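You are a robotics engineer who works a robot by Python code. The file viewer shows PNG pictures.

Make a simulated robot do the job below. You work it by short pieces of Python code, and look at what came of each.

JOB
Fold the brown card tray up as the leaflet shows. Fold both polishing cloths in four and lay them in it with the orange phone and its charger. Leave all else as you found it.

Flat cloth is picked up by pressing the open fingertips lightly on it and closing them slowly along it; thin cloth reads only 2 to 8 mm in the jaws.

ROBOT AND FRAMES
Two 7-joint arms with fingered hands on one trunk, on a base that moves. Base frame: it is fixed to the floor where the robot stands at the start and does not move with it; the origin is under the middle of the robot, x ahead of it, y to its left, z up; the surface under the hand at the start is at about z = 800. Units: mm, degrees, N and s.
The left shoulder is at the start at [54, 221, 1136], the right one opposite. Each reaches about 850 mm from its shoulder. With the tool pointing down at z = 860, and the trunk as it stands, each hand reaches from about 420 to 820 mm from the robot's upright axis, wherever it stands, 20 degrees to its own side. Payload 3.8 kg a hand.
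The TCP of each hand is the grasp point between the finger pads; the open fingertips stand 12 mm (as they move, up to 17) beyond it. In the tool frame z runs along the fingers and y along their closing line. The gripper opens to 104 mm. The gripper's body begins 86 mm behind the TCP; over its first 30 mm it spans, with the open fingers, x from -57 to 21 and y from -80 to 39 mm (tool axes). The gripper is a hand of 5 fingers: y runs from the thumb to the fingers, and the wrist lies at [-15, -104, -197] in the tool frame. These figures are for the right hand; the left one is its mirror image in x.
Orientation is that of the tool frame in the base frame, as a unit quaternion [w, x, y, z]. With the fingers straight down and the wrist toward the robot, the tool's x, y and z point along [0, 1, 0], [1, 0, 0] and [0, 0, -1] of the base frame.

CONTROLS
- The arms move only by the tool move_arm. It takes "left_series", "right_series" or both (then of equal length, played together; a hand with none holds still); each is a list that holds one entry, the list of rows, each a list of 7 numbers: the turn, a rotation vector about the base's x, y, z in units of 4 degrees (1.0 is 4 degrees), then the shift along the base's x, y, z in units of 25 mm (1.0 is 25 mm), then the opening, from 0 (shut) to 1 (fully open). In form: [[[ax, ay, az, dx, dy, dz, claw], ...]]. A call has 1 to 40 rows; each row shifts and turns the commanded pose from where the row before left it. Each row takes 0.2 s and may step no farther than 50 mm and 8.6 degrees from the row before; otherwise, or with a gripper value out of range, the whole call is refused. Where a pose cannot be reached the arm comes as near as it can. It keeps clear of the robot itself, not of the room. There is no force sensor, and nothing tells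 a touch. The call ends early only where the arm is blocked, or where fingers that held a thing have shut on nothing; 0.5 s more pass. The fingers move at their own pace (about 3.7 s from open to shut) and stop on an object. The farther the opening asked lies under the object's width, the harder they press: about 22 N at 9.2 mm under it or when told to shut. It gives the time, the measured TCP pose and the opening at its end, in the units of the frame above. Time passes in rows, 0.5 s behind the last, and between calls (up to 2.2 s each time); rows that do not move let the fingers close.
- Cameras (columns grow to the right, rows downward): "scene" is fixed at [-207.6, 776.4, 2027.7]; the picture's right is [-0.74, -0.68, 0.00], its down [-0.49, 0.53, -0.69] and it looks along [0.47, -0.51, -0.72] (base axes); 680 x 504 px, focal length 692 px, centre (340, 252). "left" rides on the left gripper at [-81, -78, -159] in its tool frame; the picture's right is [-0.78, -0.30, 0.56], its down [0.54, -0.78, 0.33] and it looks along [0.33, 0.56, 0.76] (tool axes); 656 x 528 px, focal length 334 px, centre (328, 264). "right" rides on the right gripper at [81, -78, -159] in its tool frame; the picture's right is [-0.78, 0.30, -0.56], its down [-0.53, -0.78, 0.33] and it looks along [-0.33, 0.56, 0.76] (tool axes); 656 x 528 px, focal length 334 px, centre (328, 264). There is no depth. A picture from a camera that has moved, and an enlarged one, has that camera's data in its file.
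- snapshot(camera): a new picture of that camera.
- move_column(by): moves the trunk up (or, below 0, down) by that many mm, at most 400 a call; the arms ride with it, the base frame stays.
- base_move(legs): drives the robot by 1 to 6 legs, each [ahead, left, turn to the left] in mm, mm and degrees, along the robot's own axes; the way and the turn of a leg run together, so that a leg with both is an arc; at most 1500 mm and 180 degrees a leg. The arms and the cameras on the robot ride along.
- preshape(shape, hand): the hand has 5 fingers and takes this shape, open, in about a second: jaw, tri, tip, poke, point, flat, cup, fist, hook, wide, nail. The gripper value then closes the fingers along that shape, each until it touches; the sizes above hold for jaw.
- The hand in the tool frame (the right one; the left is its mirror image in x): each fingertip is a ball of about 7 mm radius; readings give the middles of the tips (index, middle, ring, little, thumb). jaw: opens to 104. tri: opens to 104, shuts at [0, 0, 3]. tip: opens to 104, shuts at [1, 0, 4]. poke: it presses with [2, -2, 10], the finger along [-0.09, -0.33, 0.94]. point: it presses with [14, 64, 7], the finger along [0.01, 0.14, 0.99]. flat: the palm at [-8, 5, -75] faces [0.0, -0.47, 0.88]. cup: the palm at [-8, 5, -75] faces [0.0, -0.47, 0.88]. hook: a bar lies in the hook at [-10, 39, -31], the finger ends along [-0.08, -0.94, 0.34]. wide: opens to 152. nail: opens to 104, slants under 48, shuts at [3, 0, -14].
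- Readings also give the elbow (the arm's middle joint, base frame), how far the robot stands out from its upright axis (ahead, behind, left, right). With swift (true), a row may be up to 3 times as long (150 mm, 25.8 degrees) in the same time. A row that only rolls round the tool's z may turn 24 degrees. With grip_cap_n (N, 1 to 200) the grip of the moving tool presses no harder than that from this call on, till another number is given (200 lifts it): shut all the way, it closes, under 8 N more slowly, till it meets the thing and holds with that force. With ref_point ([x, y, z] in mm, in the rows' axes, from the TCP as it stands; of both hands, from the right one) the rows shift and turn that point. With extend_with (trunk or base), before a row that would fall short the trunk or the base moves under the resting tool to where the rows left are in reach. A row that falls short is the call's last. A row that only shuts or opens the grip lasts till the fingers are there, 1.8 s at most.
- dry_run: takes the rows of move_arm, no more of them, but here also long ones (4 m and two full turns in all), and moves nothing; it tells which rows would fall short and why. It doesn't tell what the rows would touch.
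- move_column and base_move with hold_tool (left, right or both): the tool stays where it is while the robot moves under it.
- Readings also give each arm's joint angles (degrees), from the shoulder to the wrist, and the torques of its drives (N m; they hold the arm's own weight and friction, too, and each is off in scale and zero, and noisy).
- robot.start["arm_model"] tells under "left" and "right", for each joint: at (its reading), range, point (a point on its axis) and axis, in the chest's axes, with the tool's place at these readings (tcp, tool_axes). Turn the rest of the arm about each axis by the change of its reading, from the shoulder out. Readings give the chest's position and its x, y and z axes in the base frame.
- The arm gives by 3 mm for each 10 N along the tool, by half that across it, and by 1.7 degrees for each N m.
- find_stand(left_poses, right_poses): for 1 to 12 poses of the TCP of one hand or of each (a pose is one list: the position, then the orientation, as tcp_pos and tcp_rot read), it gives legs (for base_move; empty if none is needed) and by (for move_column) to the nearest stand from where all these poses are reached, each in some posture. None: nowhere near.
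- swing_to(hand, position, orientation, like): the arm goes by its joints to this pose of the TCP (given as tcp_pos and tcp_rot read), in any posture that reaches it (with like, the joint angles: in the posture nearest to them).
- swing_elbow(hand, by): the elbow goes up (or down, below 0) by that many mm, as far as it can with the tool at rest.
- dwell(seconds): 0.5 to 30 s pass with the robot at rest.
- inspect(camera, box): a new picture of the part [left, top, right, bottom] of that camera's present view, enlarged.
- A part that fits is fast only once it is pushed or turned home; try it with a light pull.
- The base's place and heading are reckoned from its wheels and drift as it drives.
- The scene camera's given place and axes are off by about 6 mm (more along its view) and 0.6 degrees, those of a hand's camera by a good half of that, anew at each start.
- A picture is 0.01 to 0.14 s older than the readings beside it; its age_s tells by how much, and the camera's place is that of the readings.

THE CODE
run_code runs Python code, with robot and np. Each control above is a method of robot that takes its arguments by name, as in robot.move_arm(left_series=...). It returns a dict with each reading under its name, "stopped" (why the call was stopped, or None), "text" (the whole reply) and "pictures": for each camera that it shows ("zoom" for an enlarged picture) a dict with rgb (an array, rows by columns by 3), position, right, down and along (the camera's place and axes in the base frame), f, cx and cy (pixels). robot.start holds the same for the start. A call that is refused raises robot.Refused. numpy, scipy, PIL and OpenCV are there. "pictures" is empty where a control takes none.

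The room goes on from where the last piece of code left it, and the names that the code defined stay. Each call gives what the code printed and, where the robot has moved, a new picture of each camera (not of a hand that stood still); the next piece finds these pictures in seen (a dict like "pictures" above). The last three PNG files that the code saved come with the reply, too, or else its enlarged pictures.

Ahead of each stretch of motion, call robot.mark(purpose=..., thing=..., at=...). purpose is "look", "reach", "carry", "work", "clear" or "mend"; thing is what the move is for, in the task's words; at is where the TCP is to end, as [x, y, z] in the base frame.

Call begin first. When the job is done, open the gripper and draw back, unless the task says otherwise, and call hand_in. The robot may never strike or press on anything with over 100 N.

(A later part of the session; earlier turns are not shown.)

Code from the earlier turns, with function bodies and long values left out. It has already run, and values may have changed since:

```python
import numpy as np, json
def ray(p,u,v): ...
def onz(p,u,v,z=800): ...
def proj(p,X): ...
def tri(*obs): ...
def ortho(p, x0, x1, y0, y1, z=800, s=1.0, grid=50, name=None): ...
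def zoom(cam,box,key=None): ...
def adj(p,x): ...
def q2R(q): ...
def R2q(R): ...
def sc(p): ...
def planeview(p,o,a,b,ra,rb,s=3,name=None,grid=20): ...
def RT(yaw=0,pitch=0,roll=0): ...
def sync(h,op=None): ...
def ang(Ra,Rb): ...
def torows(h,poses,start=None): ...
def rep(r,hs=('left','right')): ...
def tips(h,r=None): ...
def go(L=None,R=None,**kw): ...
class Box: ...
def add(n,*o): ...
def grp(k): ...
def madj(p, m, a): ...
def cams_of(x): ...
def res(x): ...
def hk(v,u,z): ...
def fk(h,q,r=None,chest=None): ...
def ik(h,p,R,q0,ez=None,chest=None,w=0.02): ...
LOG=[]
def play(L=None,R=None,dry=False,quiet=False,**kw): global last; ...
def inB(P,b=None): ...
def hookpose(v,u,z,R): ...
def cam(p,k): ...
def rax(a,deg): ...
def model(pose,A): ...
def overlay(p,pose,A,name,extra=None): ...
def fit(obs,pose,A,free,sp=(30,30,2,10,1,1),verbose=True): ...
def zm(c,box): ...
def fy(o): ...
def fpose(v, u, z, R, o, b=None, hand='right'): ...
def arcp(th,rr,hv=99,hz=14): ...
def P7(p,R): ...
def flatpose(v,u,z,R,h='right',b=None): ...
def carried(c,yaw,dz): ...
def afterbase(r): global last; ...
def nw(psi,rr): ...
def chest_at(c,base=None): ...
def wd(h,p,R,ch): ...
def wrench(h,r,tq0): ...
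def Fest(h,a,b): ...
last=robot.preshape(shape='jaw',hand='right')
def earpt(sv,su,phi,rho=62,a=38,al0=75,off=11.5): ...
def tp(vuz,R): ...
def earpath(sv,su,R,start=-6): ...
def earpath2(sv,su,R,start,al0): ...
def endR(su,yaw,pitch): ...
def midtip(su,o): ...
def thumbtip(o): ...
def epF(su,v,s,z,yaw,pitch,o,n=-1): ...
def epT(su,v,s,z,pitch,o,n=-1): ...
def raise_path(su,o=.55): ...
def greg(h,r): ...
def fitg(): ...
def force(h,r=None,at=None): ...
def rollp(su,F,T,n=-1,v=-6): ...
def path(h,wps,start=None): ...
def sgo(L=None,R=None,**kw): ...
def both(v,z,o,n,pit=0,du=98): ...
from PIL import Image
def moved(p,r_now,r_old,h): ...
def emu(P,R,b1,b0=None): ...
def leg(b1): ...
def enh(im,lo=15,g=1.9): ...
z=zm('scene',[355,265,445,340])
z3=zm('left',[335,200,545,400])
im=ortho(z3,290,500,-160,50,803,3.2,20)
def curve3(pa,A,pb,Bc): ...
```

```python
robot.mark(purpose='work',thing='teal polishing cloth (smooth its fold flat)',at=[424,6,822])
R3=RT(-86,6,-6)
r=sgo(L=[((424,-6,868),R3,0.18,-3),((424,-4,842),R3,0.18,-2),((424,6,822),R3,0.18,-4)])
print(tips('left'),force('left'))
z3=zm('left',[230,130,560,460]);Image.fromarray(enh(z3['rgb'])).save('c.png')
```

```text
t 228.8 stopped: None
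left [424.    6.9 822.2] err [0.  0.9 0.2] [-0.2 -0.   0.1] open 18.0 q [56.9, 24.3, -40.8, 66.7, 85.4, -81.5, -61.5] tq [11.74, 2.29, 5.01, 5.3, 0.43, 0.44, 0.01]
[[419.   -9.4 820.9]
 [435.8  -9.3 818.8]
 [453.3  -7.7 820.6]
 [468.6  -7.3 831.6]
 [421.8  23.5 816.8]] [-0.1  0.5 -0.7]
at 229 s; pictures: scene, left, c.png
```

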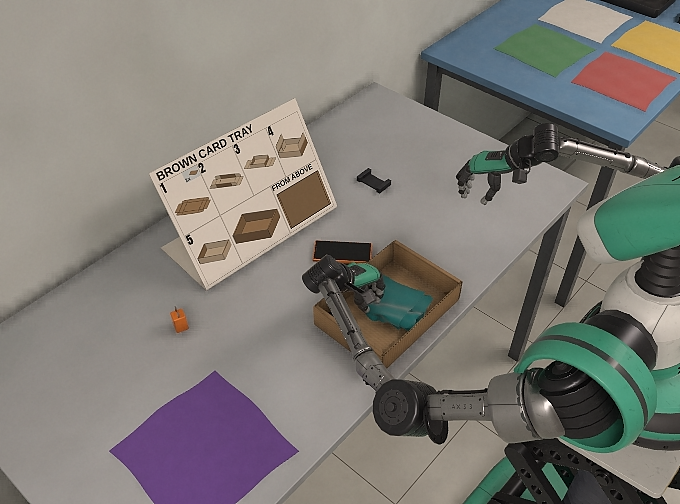

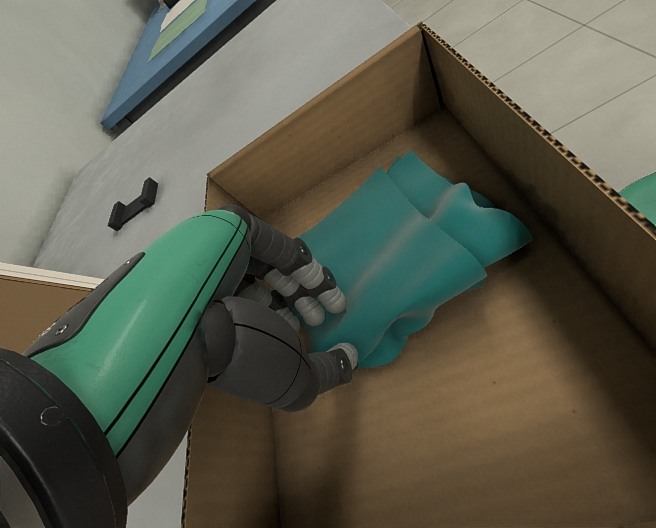

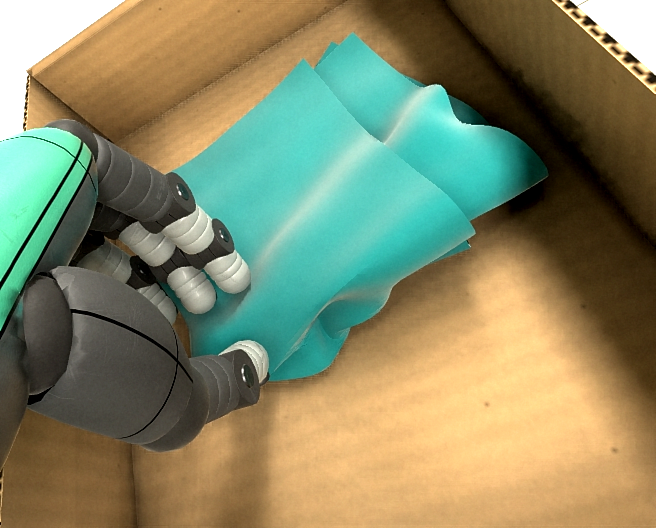

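```python
zp=zm('scene',[90,350,310,504]);Image.fromarray(zp['rgb']).save('a.png')
ortho(zp,270,600,310,650,796,2.2,20,'b.png')
zc=zm('scene',[150,290,210,350]);Image.fromarray(zc['rgb']).save('c.png')
```

```text
at 229 s; pictures: a.png, b.png, c.png
```

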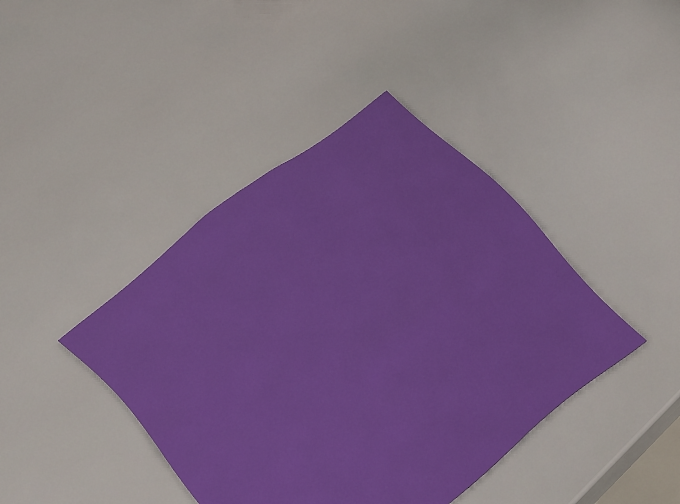

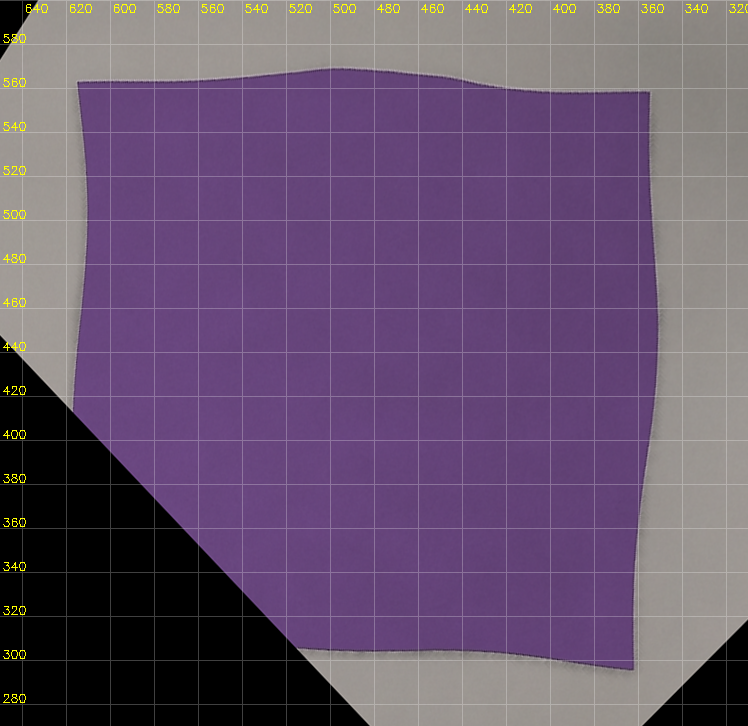

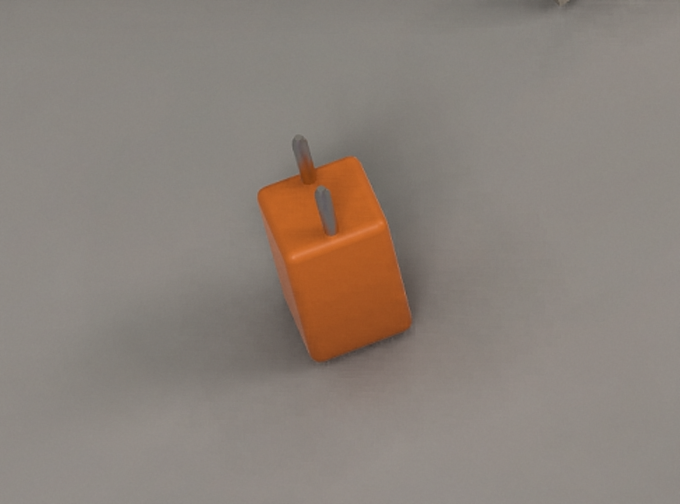

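```python
CP=Box((433,486),-1.3,794)
def bothp(v,z,o,n,pit=0,du=102):
    return (CP(v,du,z),RT(-1.3-6.5,pit,-5),o,n),(CP(v,-du,z),RT(-1.3+6.5,pit,5),o,n)
b1=(-128,490,0)
robot.mark(purpose='clear',thing='teal polishing cloth',at=[440,20,930])
l,r_=bothp(10,140,0.36,-10)
Pl,Rl=emu(l[0],l[1],b1);Pr,Rr=emu(r_[0],r_[1],b1);print(Pl,Pr)
r=sgo(L=[((424,8,850),None,0.2,-2),((428,12,900),RT(-70,3,-5),0.25,-2),(Pl,Rl,0.36,-8)],R=[(None,None,None,-3),(Pr,Rr,0.36,-9)])
z=zm('scene',[355,265,445,340]);Image.fromarray(enh(z['rgb'])).save('a.png')
z3=zm('right',[0,100,330,400]);Image.fromarray(enh(z3['rgb'])).save('c.png')
```

```text
[440.75651493  19.54510791 934.        ] [ 438.26424676 -184.4396675   934.        ]
t 232.1 stopped: None
left [441.   20.4 934.1] err [0.2 0.9 0.1] [-0.1 -0.1  0.1] open 36.9 q [57.3, 32.1, -42.5, 103.9, 38.3, -85.1, 40.0] tq [10.24, 1.08, 6.65, 3.68, -0.26, 0.98, 0.0]
right [ 438.2 -182.8  934.5] err [-0.1  1.6  0.5] [-0.2 -0.2 -0. ] open 35.0 q [60.9, 35.2, -47.8, 105.0, 40.1, -84.0, 45.5] tq [14.15, 0.98, 7.32, 2.74, -0.55, 0.72, -0.02]
at 232 s; pictures: scene, right, left, a.png, c.png
```

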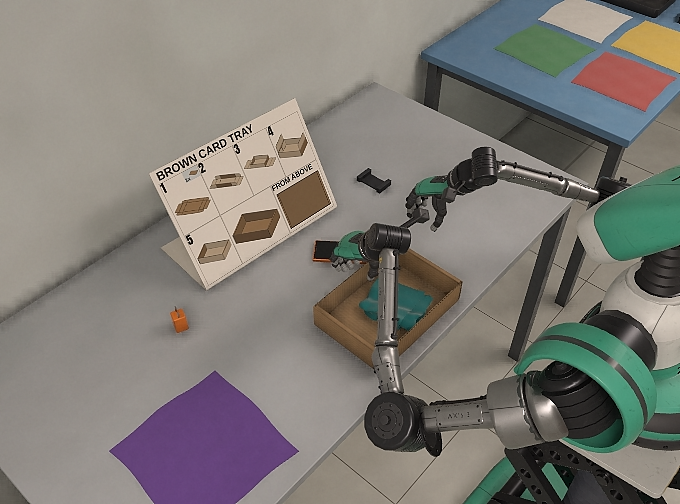

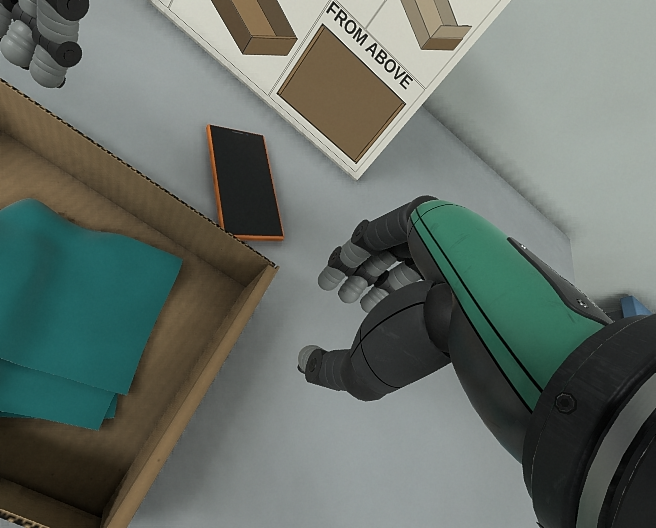

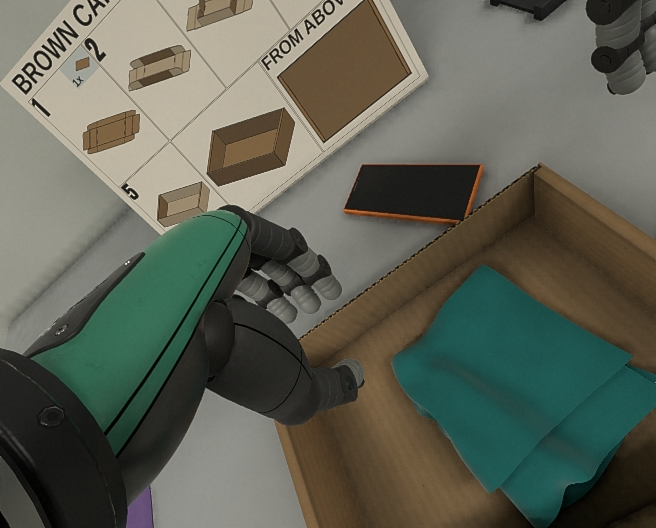

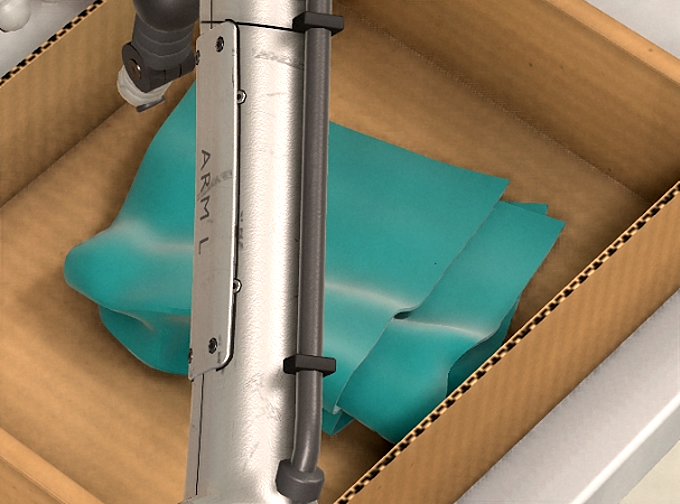

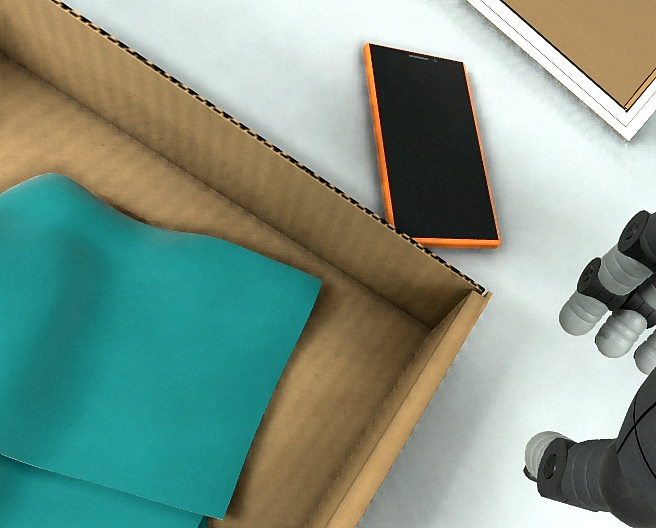

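```python
zl=zm('left',[335,140,495,240]);zr=zm('right',[180,110,320,250])
Image.fromarray(zl['rgb']).save('a.png');Image.fromarray(zr['rgb']).save('b.png')
z3=zm('right',[30,240,250,450]);Image.fromarray(enh(z3['rgb'],10,2.4)).save('c.png')
```

```text
at 232 s; pictures: a.png, b.png, c.png
```

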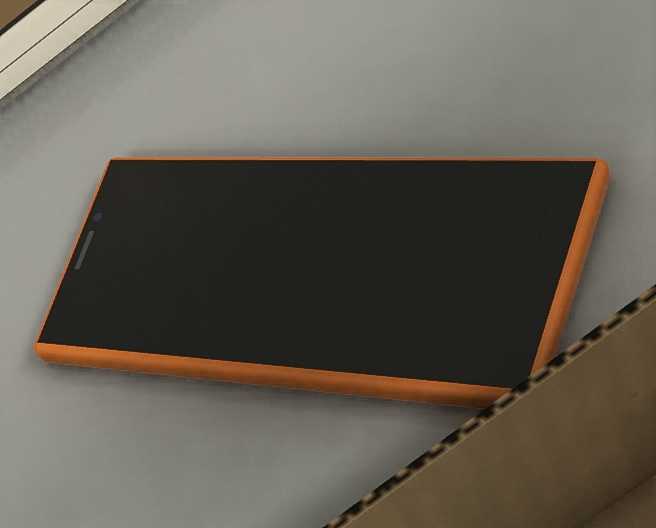

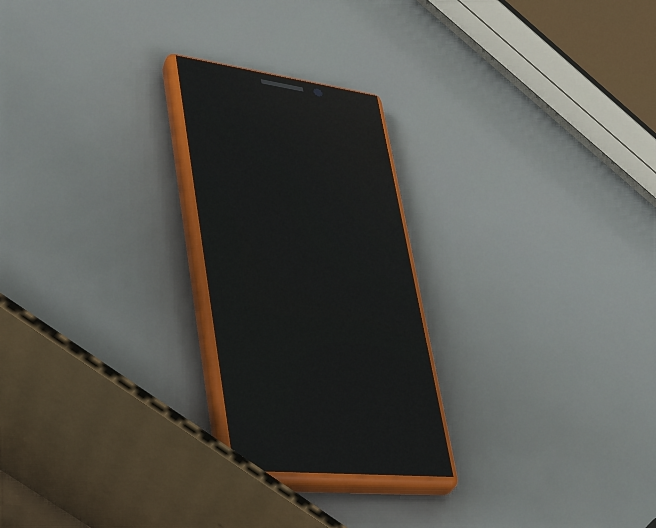

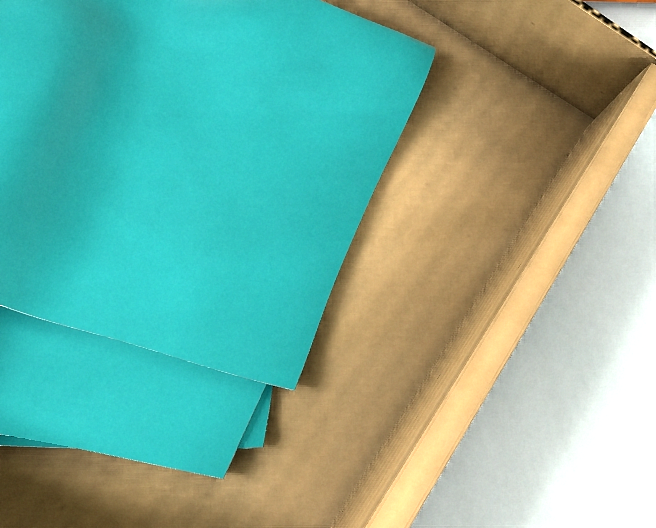

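```python
PH=[tri((zl,39,343),(zr,177,56)),tri((zl,111,160),(zr,378,97)),tri((zl,596,161),(zr,453,477))];print(PH)
robot.mark(purpose='reach',thing='purple polishing cloth',at=CP(10,-102,140).tolist())
r=robot.base_move(legs=[leg(b1)]);afterbase(r)
pl=cam(robot.snapshot(camera='left')['pictures']['left'],'left');pr=cam(robot.snapshot(camera='right')['pictures']['right'],'right')
ortho(pl,270,600,320,650,796,2.0,20,'a.png');ortho(pr,270,600,320,650,796,2.0,20,'b.png')
```

```text
[(array([619.8, -12.9, 809.8]), [0.0, 0.0]), (array([657.9, -60. , 810.5]), [0.2, 0.2]), (array([ 554.9, -144.3,  811.9]), [0.4, 0.4])]
None [-118.4, 484.1, -0.4] [454.0, 582.5, 934.0] [449.1, 379.7, 933.7] [-109.0, 484.8, 1153.2]
at 236 s; pictures: scene, right, left, a.png, b.png
```

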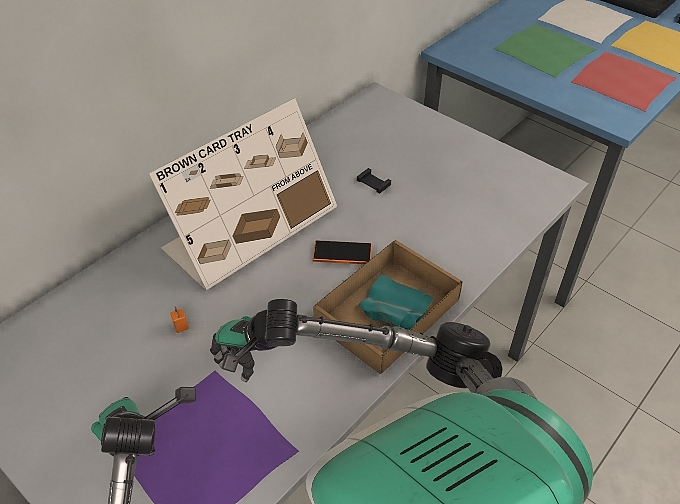

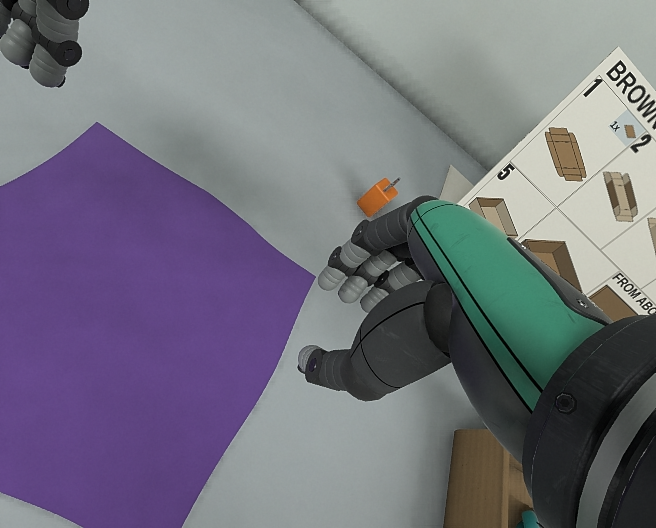

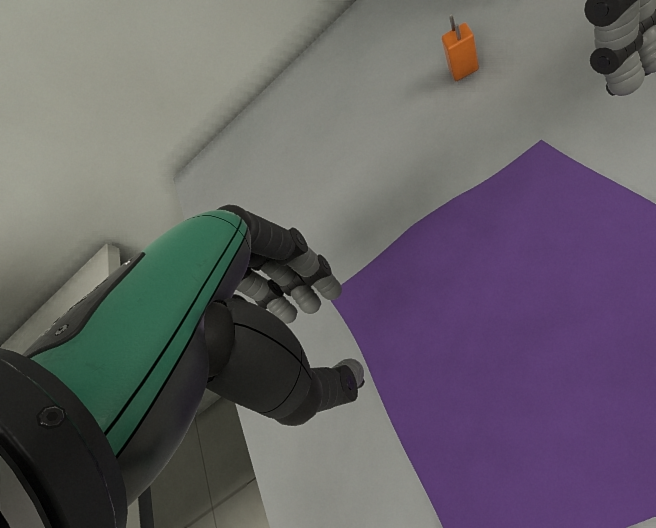

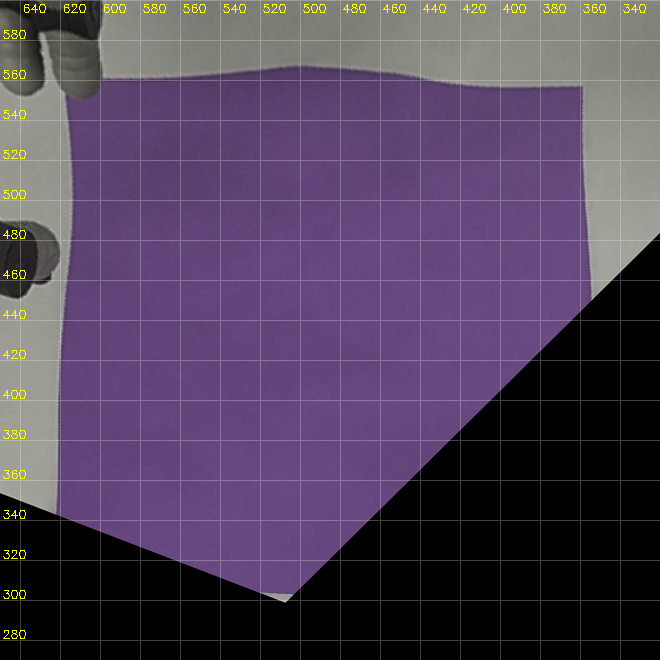

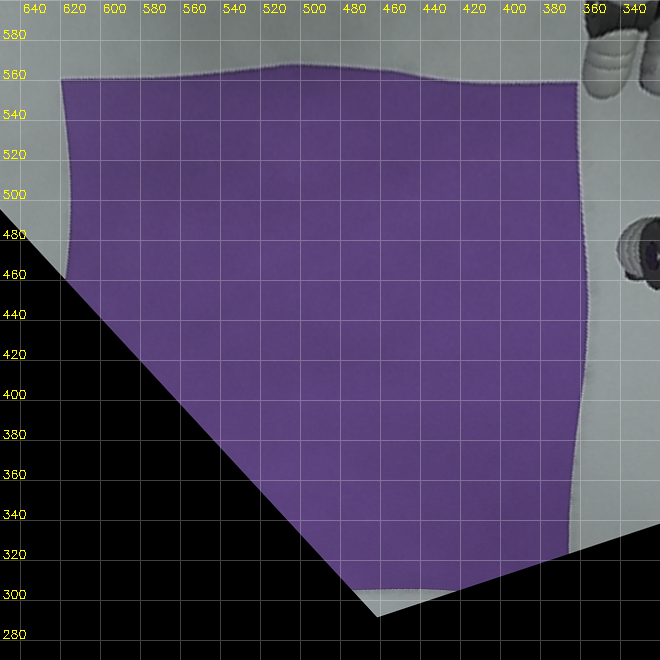

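```python
CP=Box((429.5,488),-0.9,794)
def bothp(v,z,o,n,pit=0,du=101):
    return (CP(v,du,z),RT(-0.9-6.5,pit,-5),o,n),(CP(v,-du,z),RT(-0.9+6.5,pit,5),o,n)
def go2(W,f=None,**kw):
    f=f or bothp;P=[f(*w) for w in W];return sgo(L=[p[0] for p in P],R=[p[1] for p in P],**kw)
robot.mark(purpose='reach',thing='purple polishing cloth',at=CP(13,-101,13).tolist())
r=go2([(13,60,0.36,-3,2.5),(13,25,0.36,-2,2.5),(13,13,0.36,-3,2.5)])
print(tips('left'),tips('right'),force('left'),force('right'))
```

```text
t 237.7 stopped: None
left [443.7 589.4 810.8] err [-0.4  0.6  3.8] [-0.5 -0.2 -0.1] open 37.4 q [43.0, 34.7, -46.0, 102.1, 27.4, -67.7, 42.3] tq [7.25, 2.33, 4.73, 3.38, -0.13, 0.27, -0.1]
right [440.1 387.9 810.7] err [-0.8  1.1  3.7] [-0.   0.1  0. ] open 36.0 q [47.8, 35.7, -52.8, 102.1, 27.2, -67.9, 48.6] tq [10.77, 2.03, 4.54, 2.55, -0.1, 0.13, -0.07]
[[469.  580.2 809. ]
 [470.  597.  807.2]
 [473.  613.7 809.1]
 [476.8 629.2 820.1]
 [418.5 592.2 807. ]] [[464.1 396.6 808.7]
 [467.6 379.5 808. ]
 [468.1 363.1 809.3]
 [471.  348.1 820.3]
 [415.2 386.1 806. ]] [-0.7  0.3 -4.4] [ 0.7  0.4 -6.8]
at 238 s; pictures: scene, right, left
```

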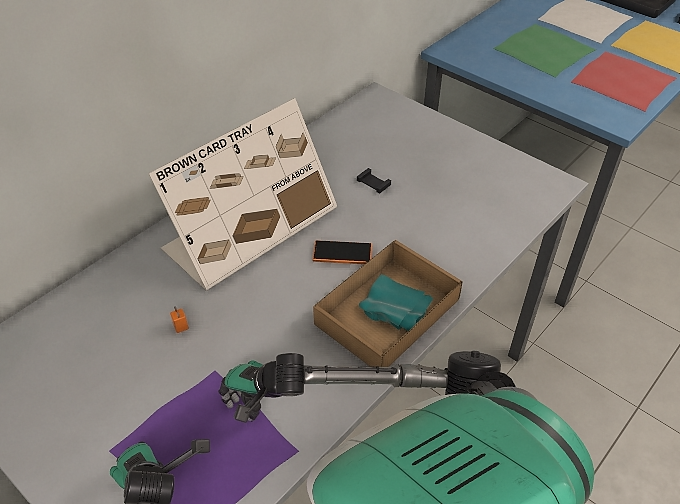

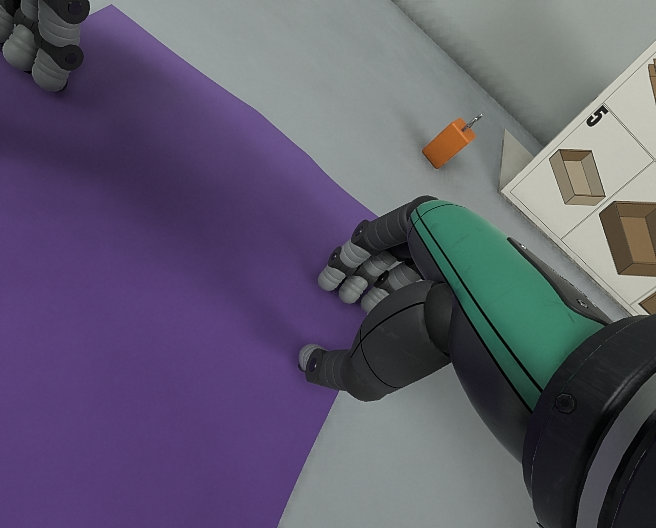

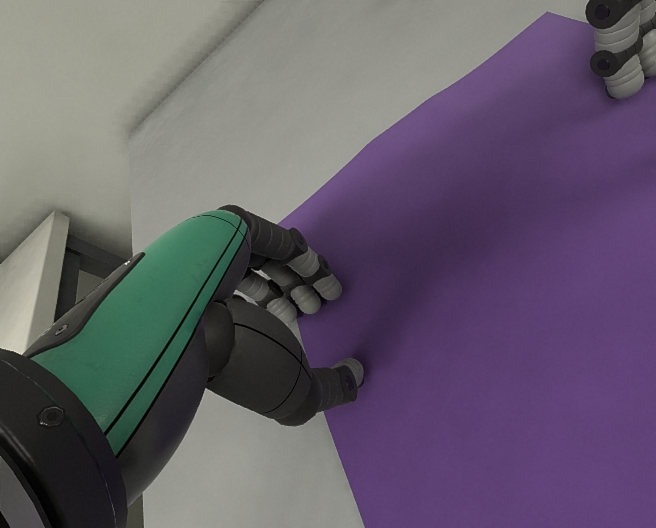

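```python
robot.mark(purpose='work',thing='purple polishing cloth (pinch its middle line and fold in half)',at=CP(13,-101,70).tolist())
r=go2([(13,13.5,0,-8,2.5),(13,13.5,0,-1,2.5)])
print(r['left_opening'],r['right_opening'])
if min(r['left_opening'],r['right_opening'])>2:
    r=go2([(13,30,0,8,2.5),(13,70,0,20,0)])
pl=cam(robot.snapshot(camera='left')['pictures']['left'],'left');pr=cam(robot.snapshot(camera='right')['pictures']['right'],'right')
ortho(pl,300,580,320,650,796,2.0,20,'a.png');ortho(pr,300,580,320,650,796,2.0,20,'b.png')
```

```text
t 241.6 stopped: None
left [443.8 589.2 809.3] err [-0.3  0.4  1.8] [-0.4 -0.1 -0.1] open 4.2 q [42.8, 34.8, -46.0, 102.3, 27.3, -67.6, 42.4] tq [7.87, 2.86, 5.24, 3.94, -0.36, 0.18, -0.12]
right [440.6 387.8 808.1] err [-0.3  1.   0.6] [-0.1 -0.   0.1] open 3.6 q [47.7, 35.7, -53.0, 102.1, 26.9, -67.8, 48.8] tq [12.52, 2.51, 6.42, 4.31, -0.36, 0.48, 0.06]
4.2 3.6
!! stopped in row 3 (right hand): the held thing left the tool; the commanded pose is now the measured one
t 242.6 stopped: stopped in row 3 (right hand): the held thing left the tool; the commanded pose is now the measured one
left [444.  589.8 823.1] err [ -0.1   1.  -40.9] [-0.7 -2.5  0.2] open 0.7 q [43.8, 35.0, -45.3, 103.4, 28.2, -69.6, 42.2] tq [9.92, 2.17, 6.11, 5.49, -0.32, 0.84, -0.01]
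right [440.5 387.8 823.6] err [ -0.4   1.  -40.4] [ 0.2 -2.5 -0.1] open 0.0 q [49.3, 36.4, -53.1, 103.4, 28.5, -69.5, 49.1] tq [13.89, 2.11, 6.93, 4.3, -0.35, 0.52, -0.04]
at 244 s; pictures: scene, right, left, a.png, b.png
```

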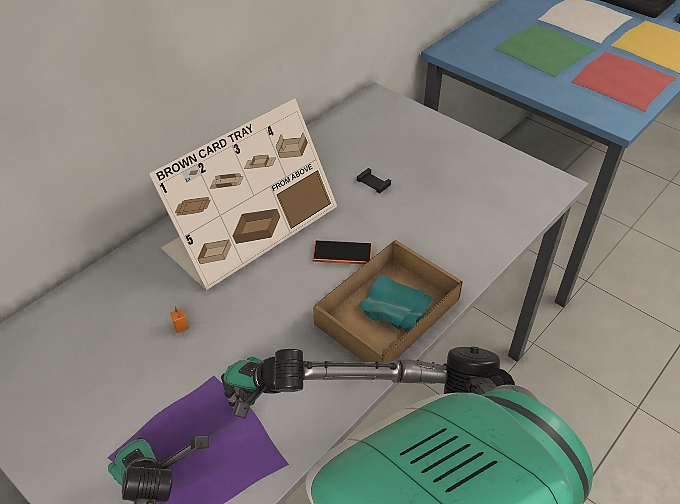

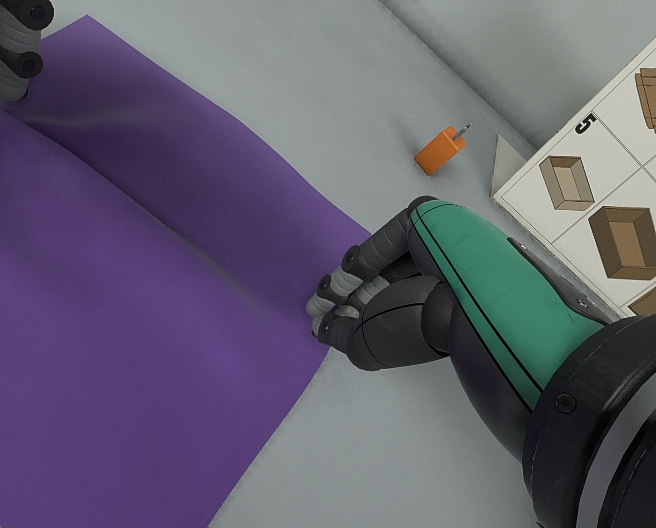

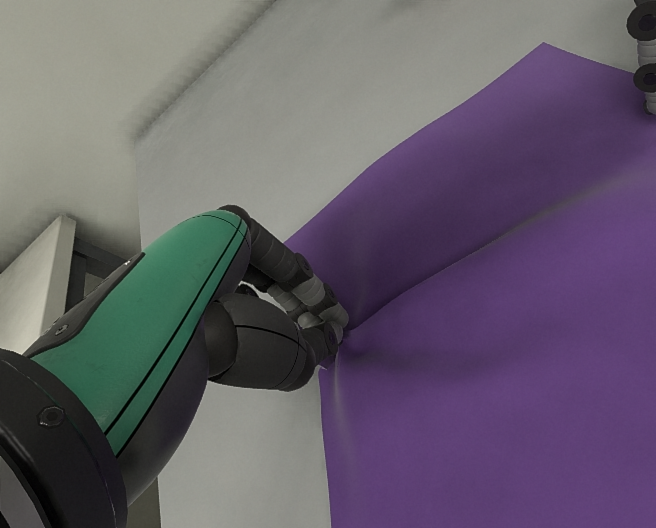

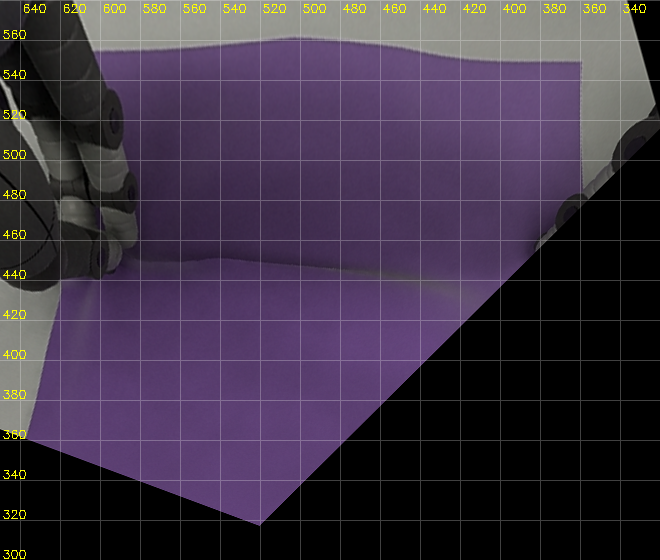

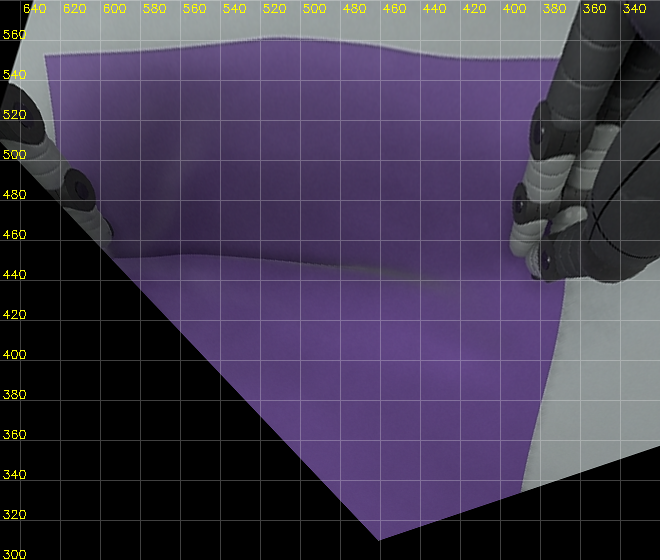

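```python
for h in('left','right'): sync(h,0)
zp=zm('scene',[90,350,310,504]);Image.fromarray(zp['rgb']).save('a.png')
ortho(zp,270,600,310,650,796,2.2,20,'b.png')
z3=zm('left',[260,250,440,420]);Image.fromarray(enh(z3['rgb'],10,2)).save('c.png')
print(last['left_fingertips'],last['right_fingertips'])
for r in LOG[-3:]: print(r['left_fingertips'],r['right_fingertips'])
```

```text
[[-7.2, 7.7, 4.0], [9.5, 4.8, 3.2], [28.1, 2.8, 0.1], [42.0, 4.3, -11.6], [-0.9, -2.6, 1.4]] [[7.1, 4.6, 5.2], [-11.0, 3.1, 4.5], [-27.2, -0.1, 0.4], [-41.9, 2.2, -11.7], [-1.6, -3.7, 3.0]]
[[-5.6, 26.1, 3.6], [11.3, 24.9, 3.7], [28.0, 25.9, 0.3], [42.7, 28.2, -12.1], [-0.2, -25.5, 2.6]] [[6.1, 24.6, 3.6], [-11.2, 26.4, 2.9], [-27.4, 25.5, 0.1], [-41.6, 27.4, -12.1], [0.2, -25.1, 3.7]]
[[-5.1, 9.2, 3.7], [10.5, 4.5, 1.3], [28.9, 3.2, 0.3], [42.3, 5.9, -12.2], [-0.3, -4.2, 1.2]] [[5.6, 8.8, 4.1], [-11.4, 6.7, 2.7], [-27.1, 5.2, -0.7], [-41.5, 8.3, -12.4], [0.4, 3.4, -1.1]]
[[-7.2, 7.7, 4.0], [9.5, 4.8, 3.2], [28.1, 2.8, 0.1], [42.0, 4.3, -11.6], [-0.9, -2.6, 1.4]] [[7.1, 4.6, 5.2], [-11.0, 3.1, 4.5], [-27.2, -0.1, 0.4], [-41.9, 2.2, -11.7], [-1.6, -3.7, 3.0]]
at 244 s; pictures: a.png, b.png, c.png
```

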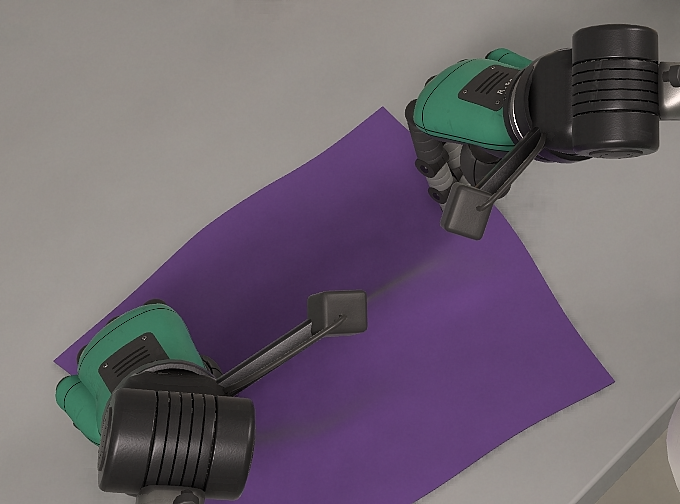

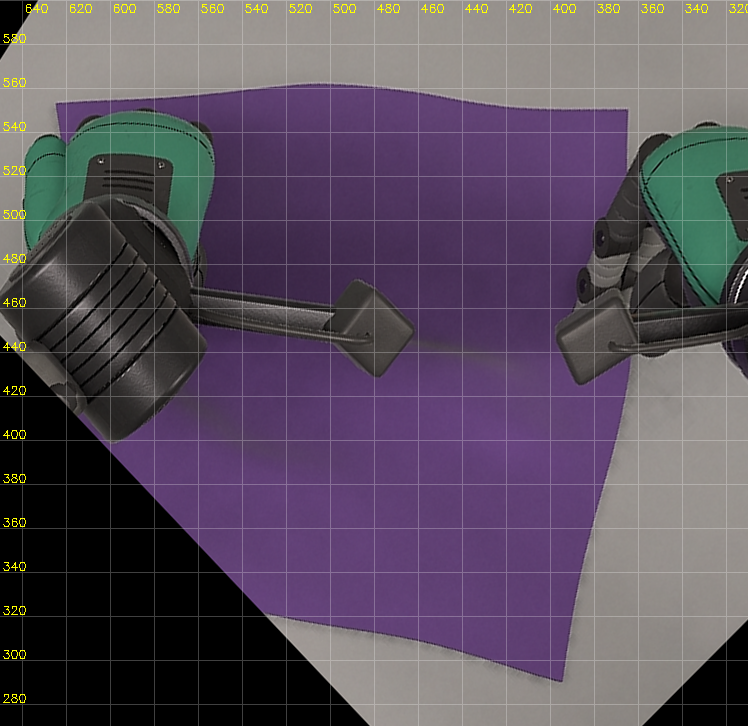

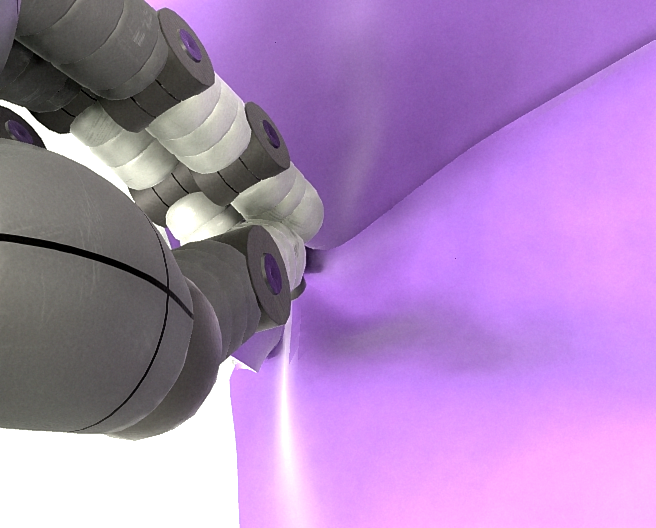

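```python
robot.mark(purpose='mend',thing='purple polishing cloth (pinch its right side again)',at=[432,394,806])
Rq=RT(1,1,5)
r=sgo(R=[((434,392,822),Rq,0.42,-8),((432,394,806),Rq,0.42,-3)])
print(tips('right'),force('right'))
r=sgo(R=[((432,394,805.5),Rq,0,-9),(None,None,0,-1)])
print(tips('right'),force('right'),r['right_fingertips'])
z3=zm('right',[200,200,440,420]);Image.fromarray(enh(z3['rgb'],10,1.7)).save('c.png')
```

```text
t 246.5 stopped: None
right [432.4 393.7 809.7] err [ 0.4 -0.3  3.7] [ 0.2 -0.2 -0.2] open 43.0 q [47.8, 34.3, -53.6, 103.2, 24.6, -72.5, 54.4] tq [10.16, 1.43, 4.12, 3.12, 0.02, 0.08, -0.09]
[[461.6 400.  806.6]
 [461.4 383.8 805.4]
 [463.  366.  807.8]
 [464.4 351.2 818.7]
 [404.1 393.1 806.2]] [-0.6  0.7 -6.6]
t 249.2 stopped: None
right [433.3 394.4 808.2] err [1.3 0.4 2.7] [ 0.1 -0.4 -0.1] open 11.7 q [47.7, 34.2, -53.7, 103.1, 24.2, -72.1, 54.5] tq [10.11, 1.99, 4.93, 2.84, 0.01, -0.09, -0.09]
[[444.2 401.8 806.1]
 [444.8 383.8 805.2]
 [442.2 367.  805.7]
 [443.3 352.2 817.4]
 [429.7 396.7 809.7]] [-1.  -0.5 -5.7] [[7.0, 11.0, 3.0], [-11.0, 11.3, 2.3], [-27.7, 8.4, 0.2], [-41.4, 9.6, -12.7], [2.5, -3.5, -1.4]]
at 249 s; pictures: scene, right, c.png
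```

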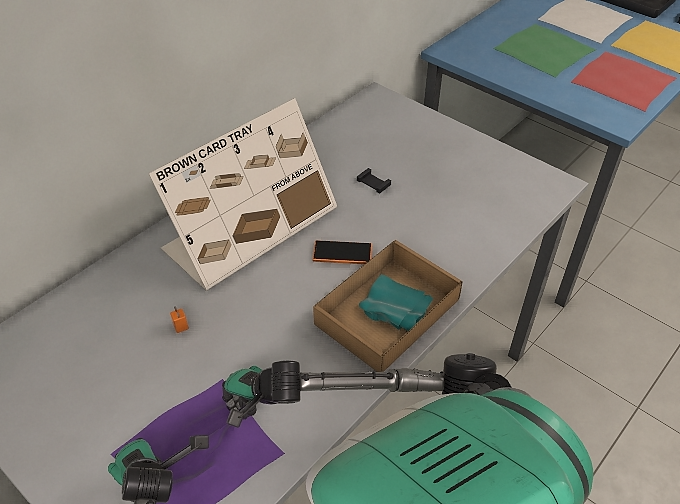

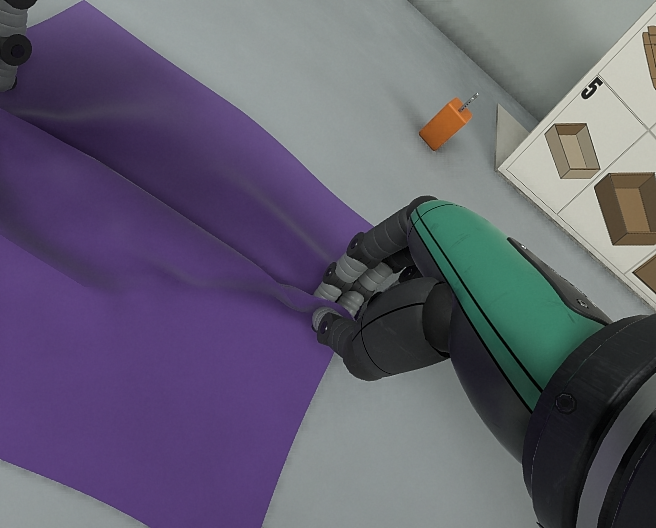

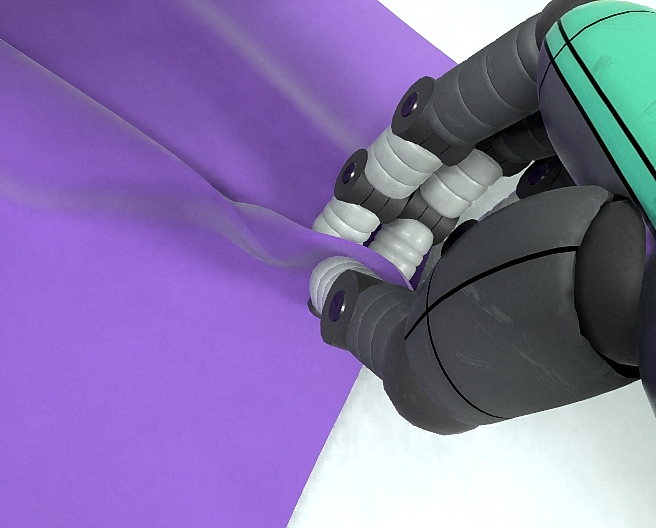

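```python
robot.mark(purpose='work',thing='purple polishing cloth (fold in half)',at=[436,392,864])
RLp=RT(-5,0,-5);RRp=RT(4,0,5)
r=sgo(L=[((444,589.5,828),None,0,-3),((441,589,864),RLp,0,-3)],R=[((433,394,826),None,0,-3),((436,393,864),RRp,0,-3)])
print(force('left'),force('right'))
pl=cam(robot.snapshot(camera='left')['pictures']['left'],'left');pr=cam(robot.snapshot(camera='right')['pictures']['right'],'right')
ortho(pl,300,580,320,650,796,2.0,20,'a.png');ortho(pr,300,580,320,650,796,2.0,20,'b.png')
```

```text
t 250.9 stopped: None
left [441.5 588.9 864.2] err [ 0.5 -0.1  0.2] [ 0.2 -0.1 -0. ] open 0.0 q [48.2, 33.5, -43.8, 105.2, 30.9, -79.0, 43.3] tq [10.4, 0.74, 5.72, 3.91, -0.27, 0.9, -0.05]
right [435.7 393.  863.5] err [-0.3  0.  -0.5] [ 0.  -0.2  0. ] open 6.1 q [52.5, 34.6, -50.4, 105.5, 31.9, -78.0, 48.9] tq [14.34, 1.0, 6.97, 4.42, -0.55, 0.53, 0.05]
[ 0.9 -1.2 -1.3] [-0.7 -0.2  0.7]
at 252 s; pictures: scene, right, left, a.png, b.png
```

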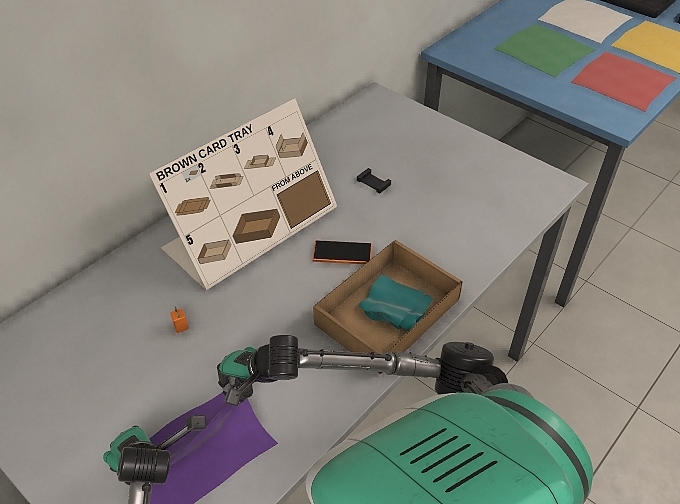

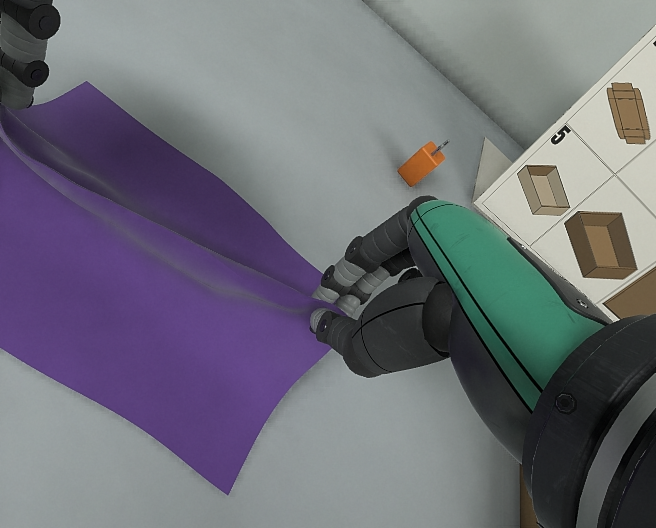

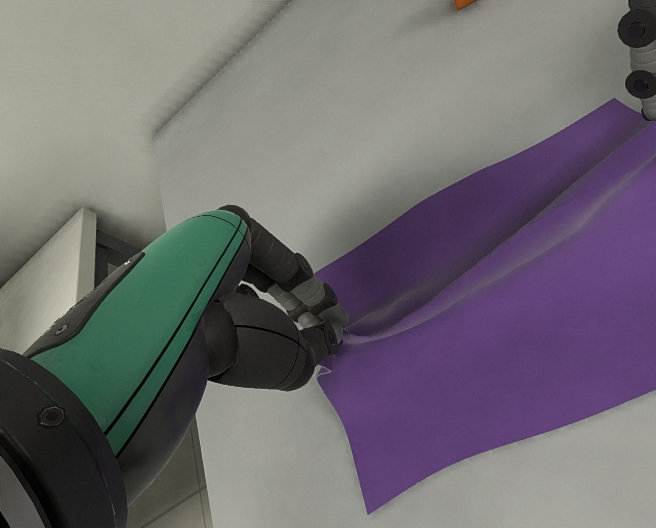

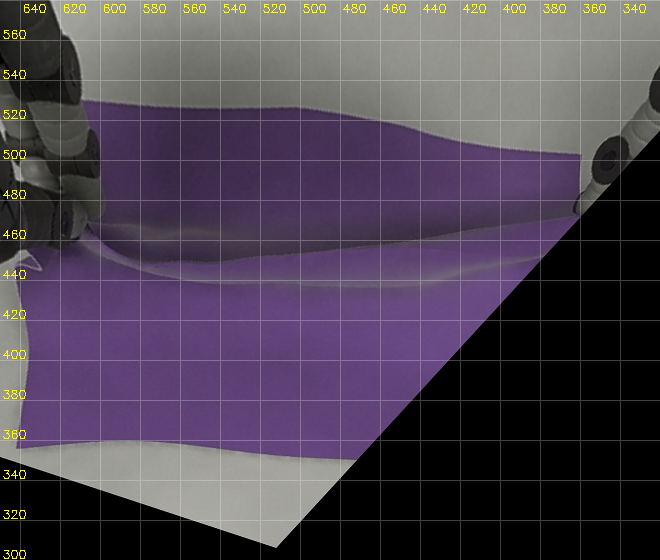

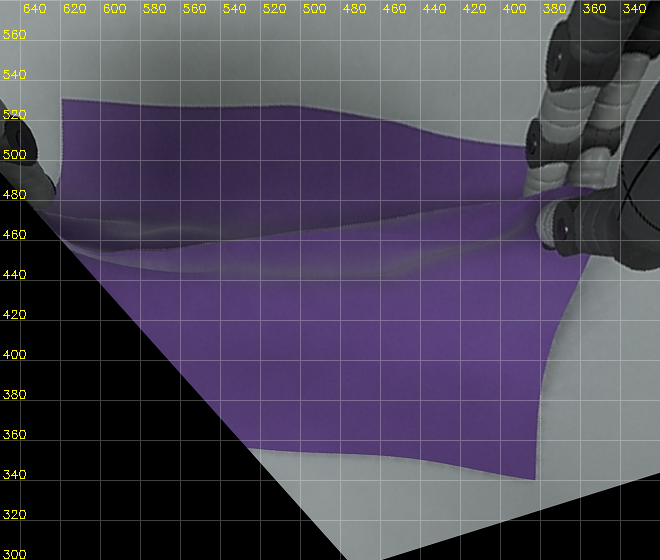

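```python
robot.mark(purpose='mend',thing='purple polishing cloth (move the right pinch to the middle)',at=[424,392,818])
Rq=RT(1,1,5)
r=sgo(L=[((443,589,822),None,0,-5),(None,None,0,-11)],R=[((431,393,808),Rq,0,-5),((431,393,808),Rq,0.44,-9),((424,392,820),Rq,0.44,-2)])
pl=cam(robot.snapshot(camera='left')['pictures']['left'],'left');pr=cam(robot.snapshot(camera='right')['pictures']['right'],'right')
zp=zm('scene',[90,350,310,504]);ortho(zp,270,600,310,650,796,2.2,20,'b.png');ortho(pl,300,580,320,650,796,2.0,20,'a.png')
```

```text
t 255.6 stopped: None
left [443.  588.7 822. ] err [ 0.  -0.3  0. ] [ 0.2 -0.2 -0.1] open 0.0 q [44.8, 33.1, -45.3, 102.1, 27.9, -73.4, 43.3] tq [9.69, 1.81, 6.1, 4.94, -0.39, 0.83, 0.06]
right [424.  392.4 819.2] err [ 0.   0.4 -0.8] [ 0.  -0.  -0.1] open 43.2 q [47.6, 35.4, -52.9, 106.0, 25.1, -74.5, 54.7] tq [13.8, 1.12, 7.01, 4.32, -0.43, 0.59, -0.05]
at 256 s; pictures: scene, right, left, b.png, a.png
```

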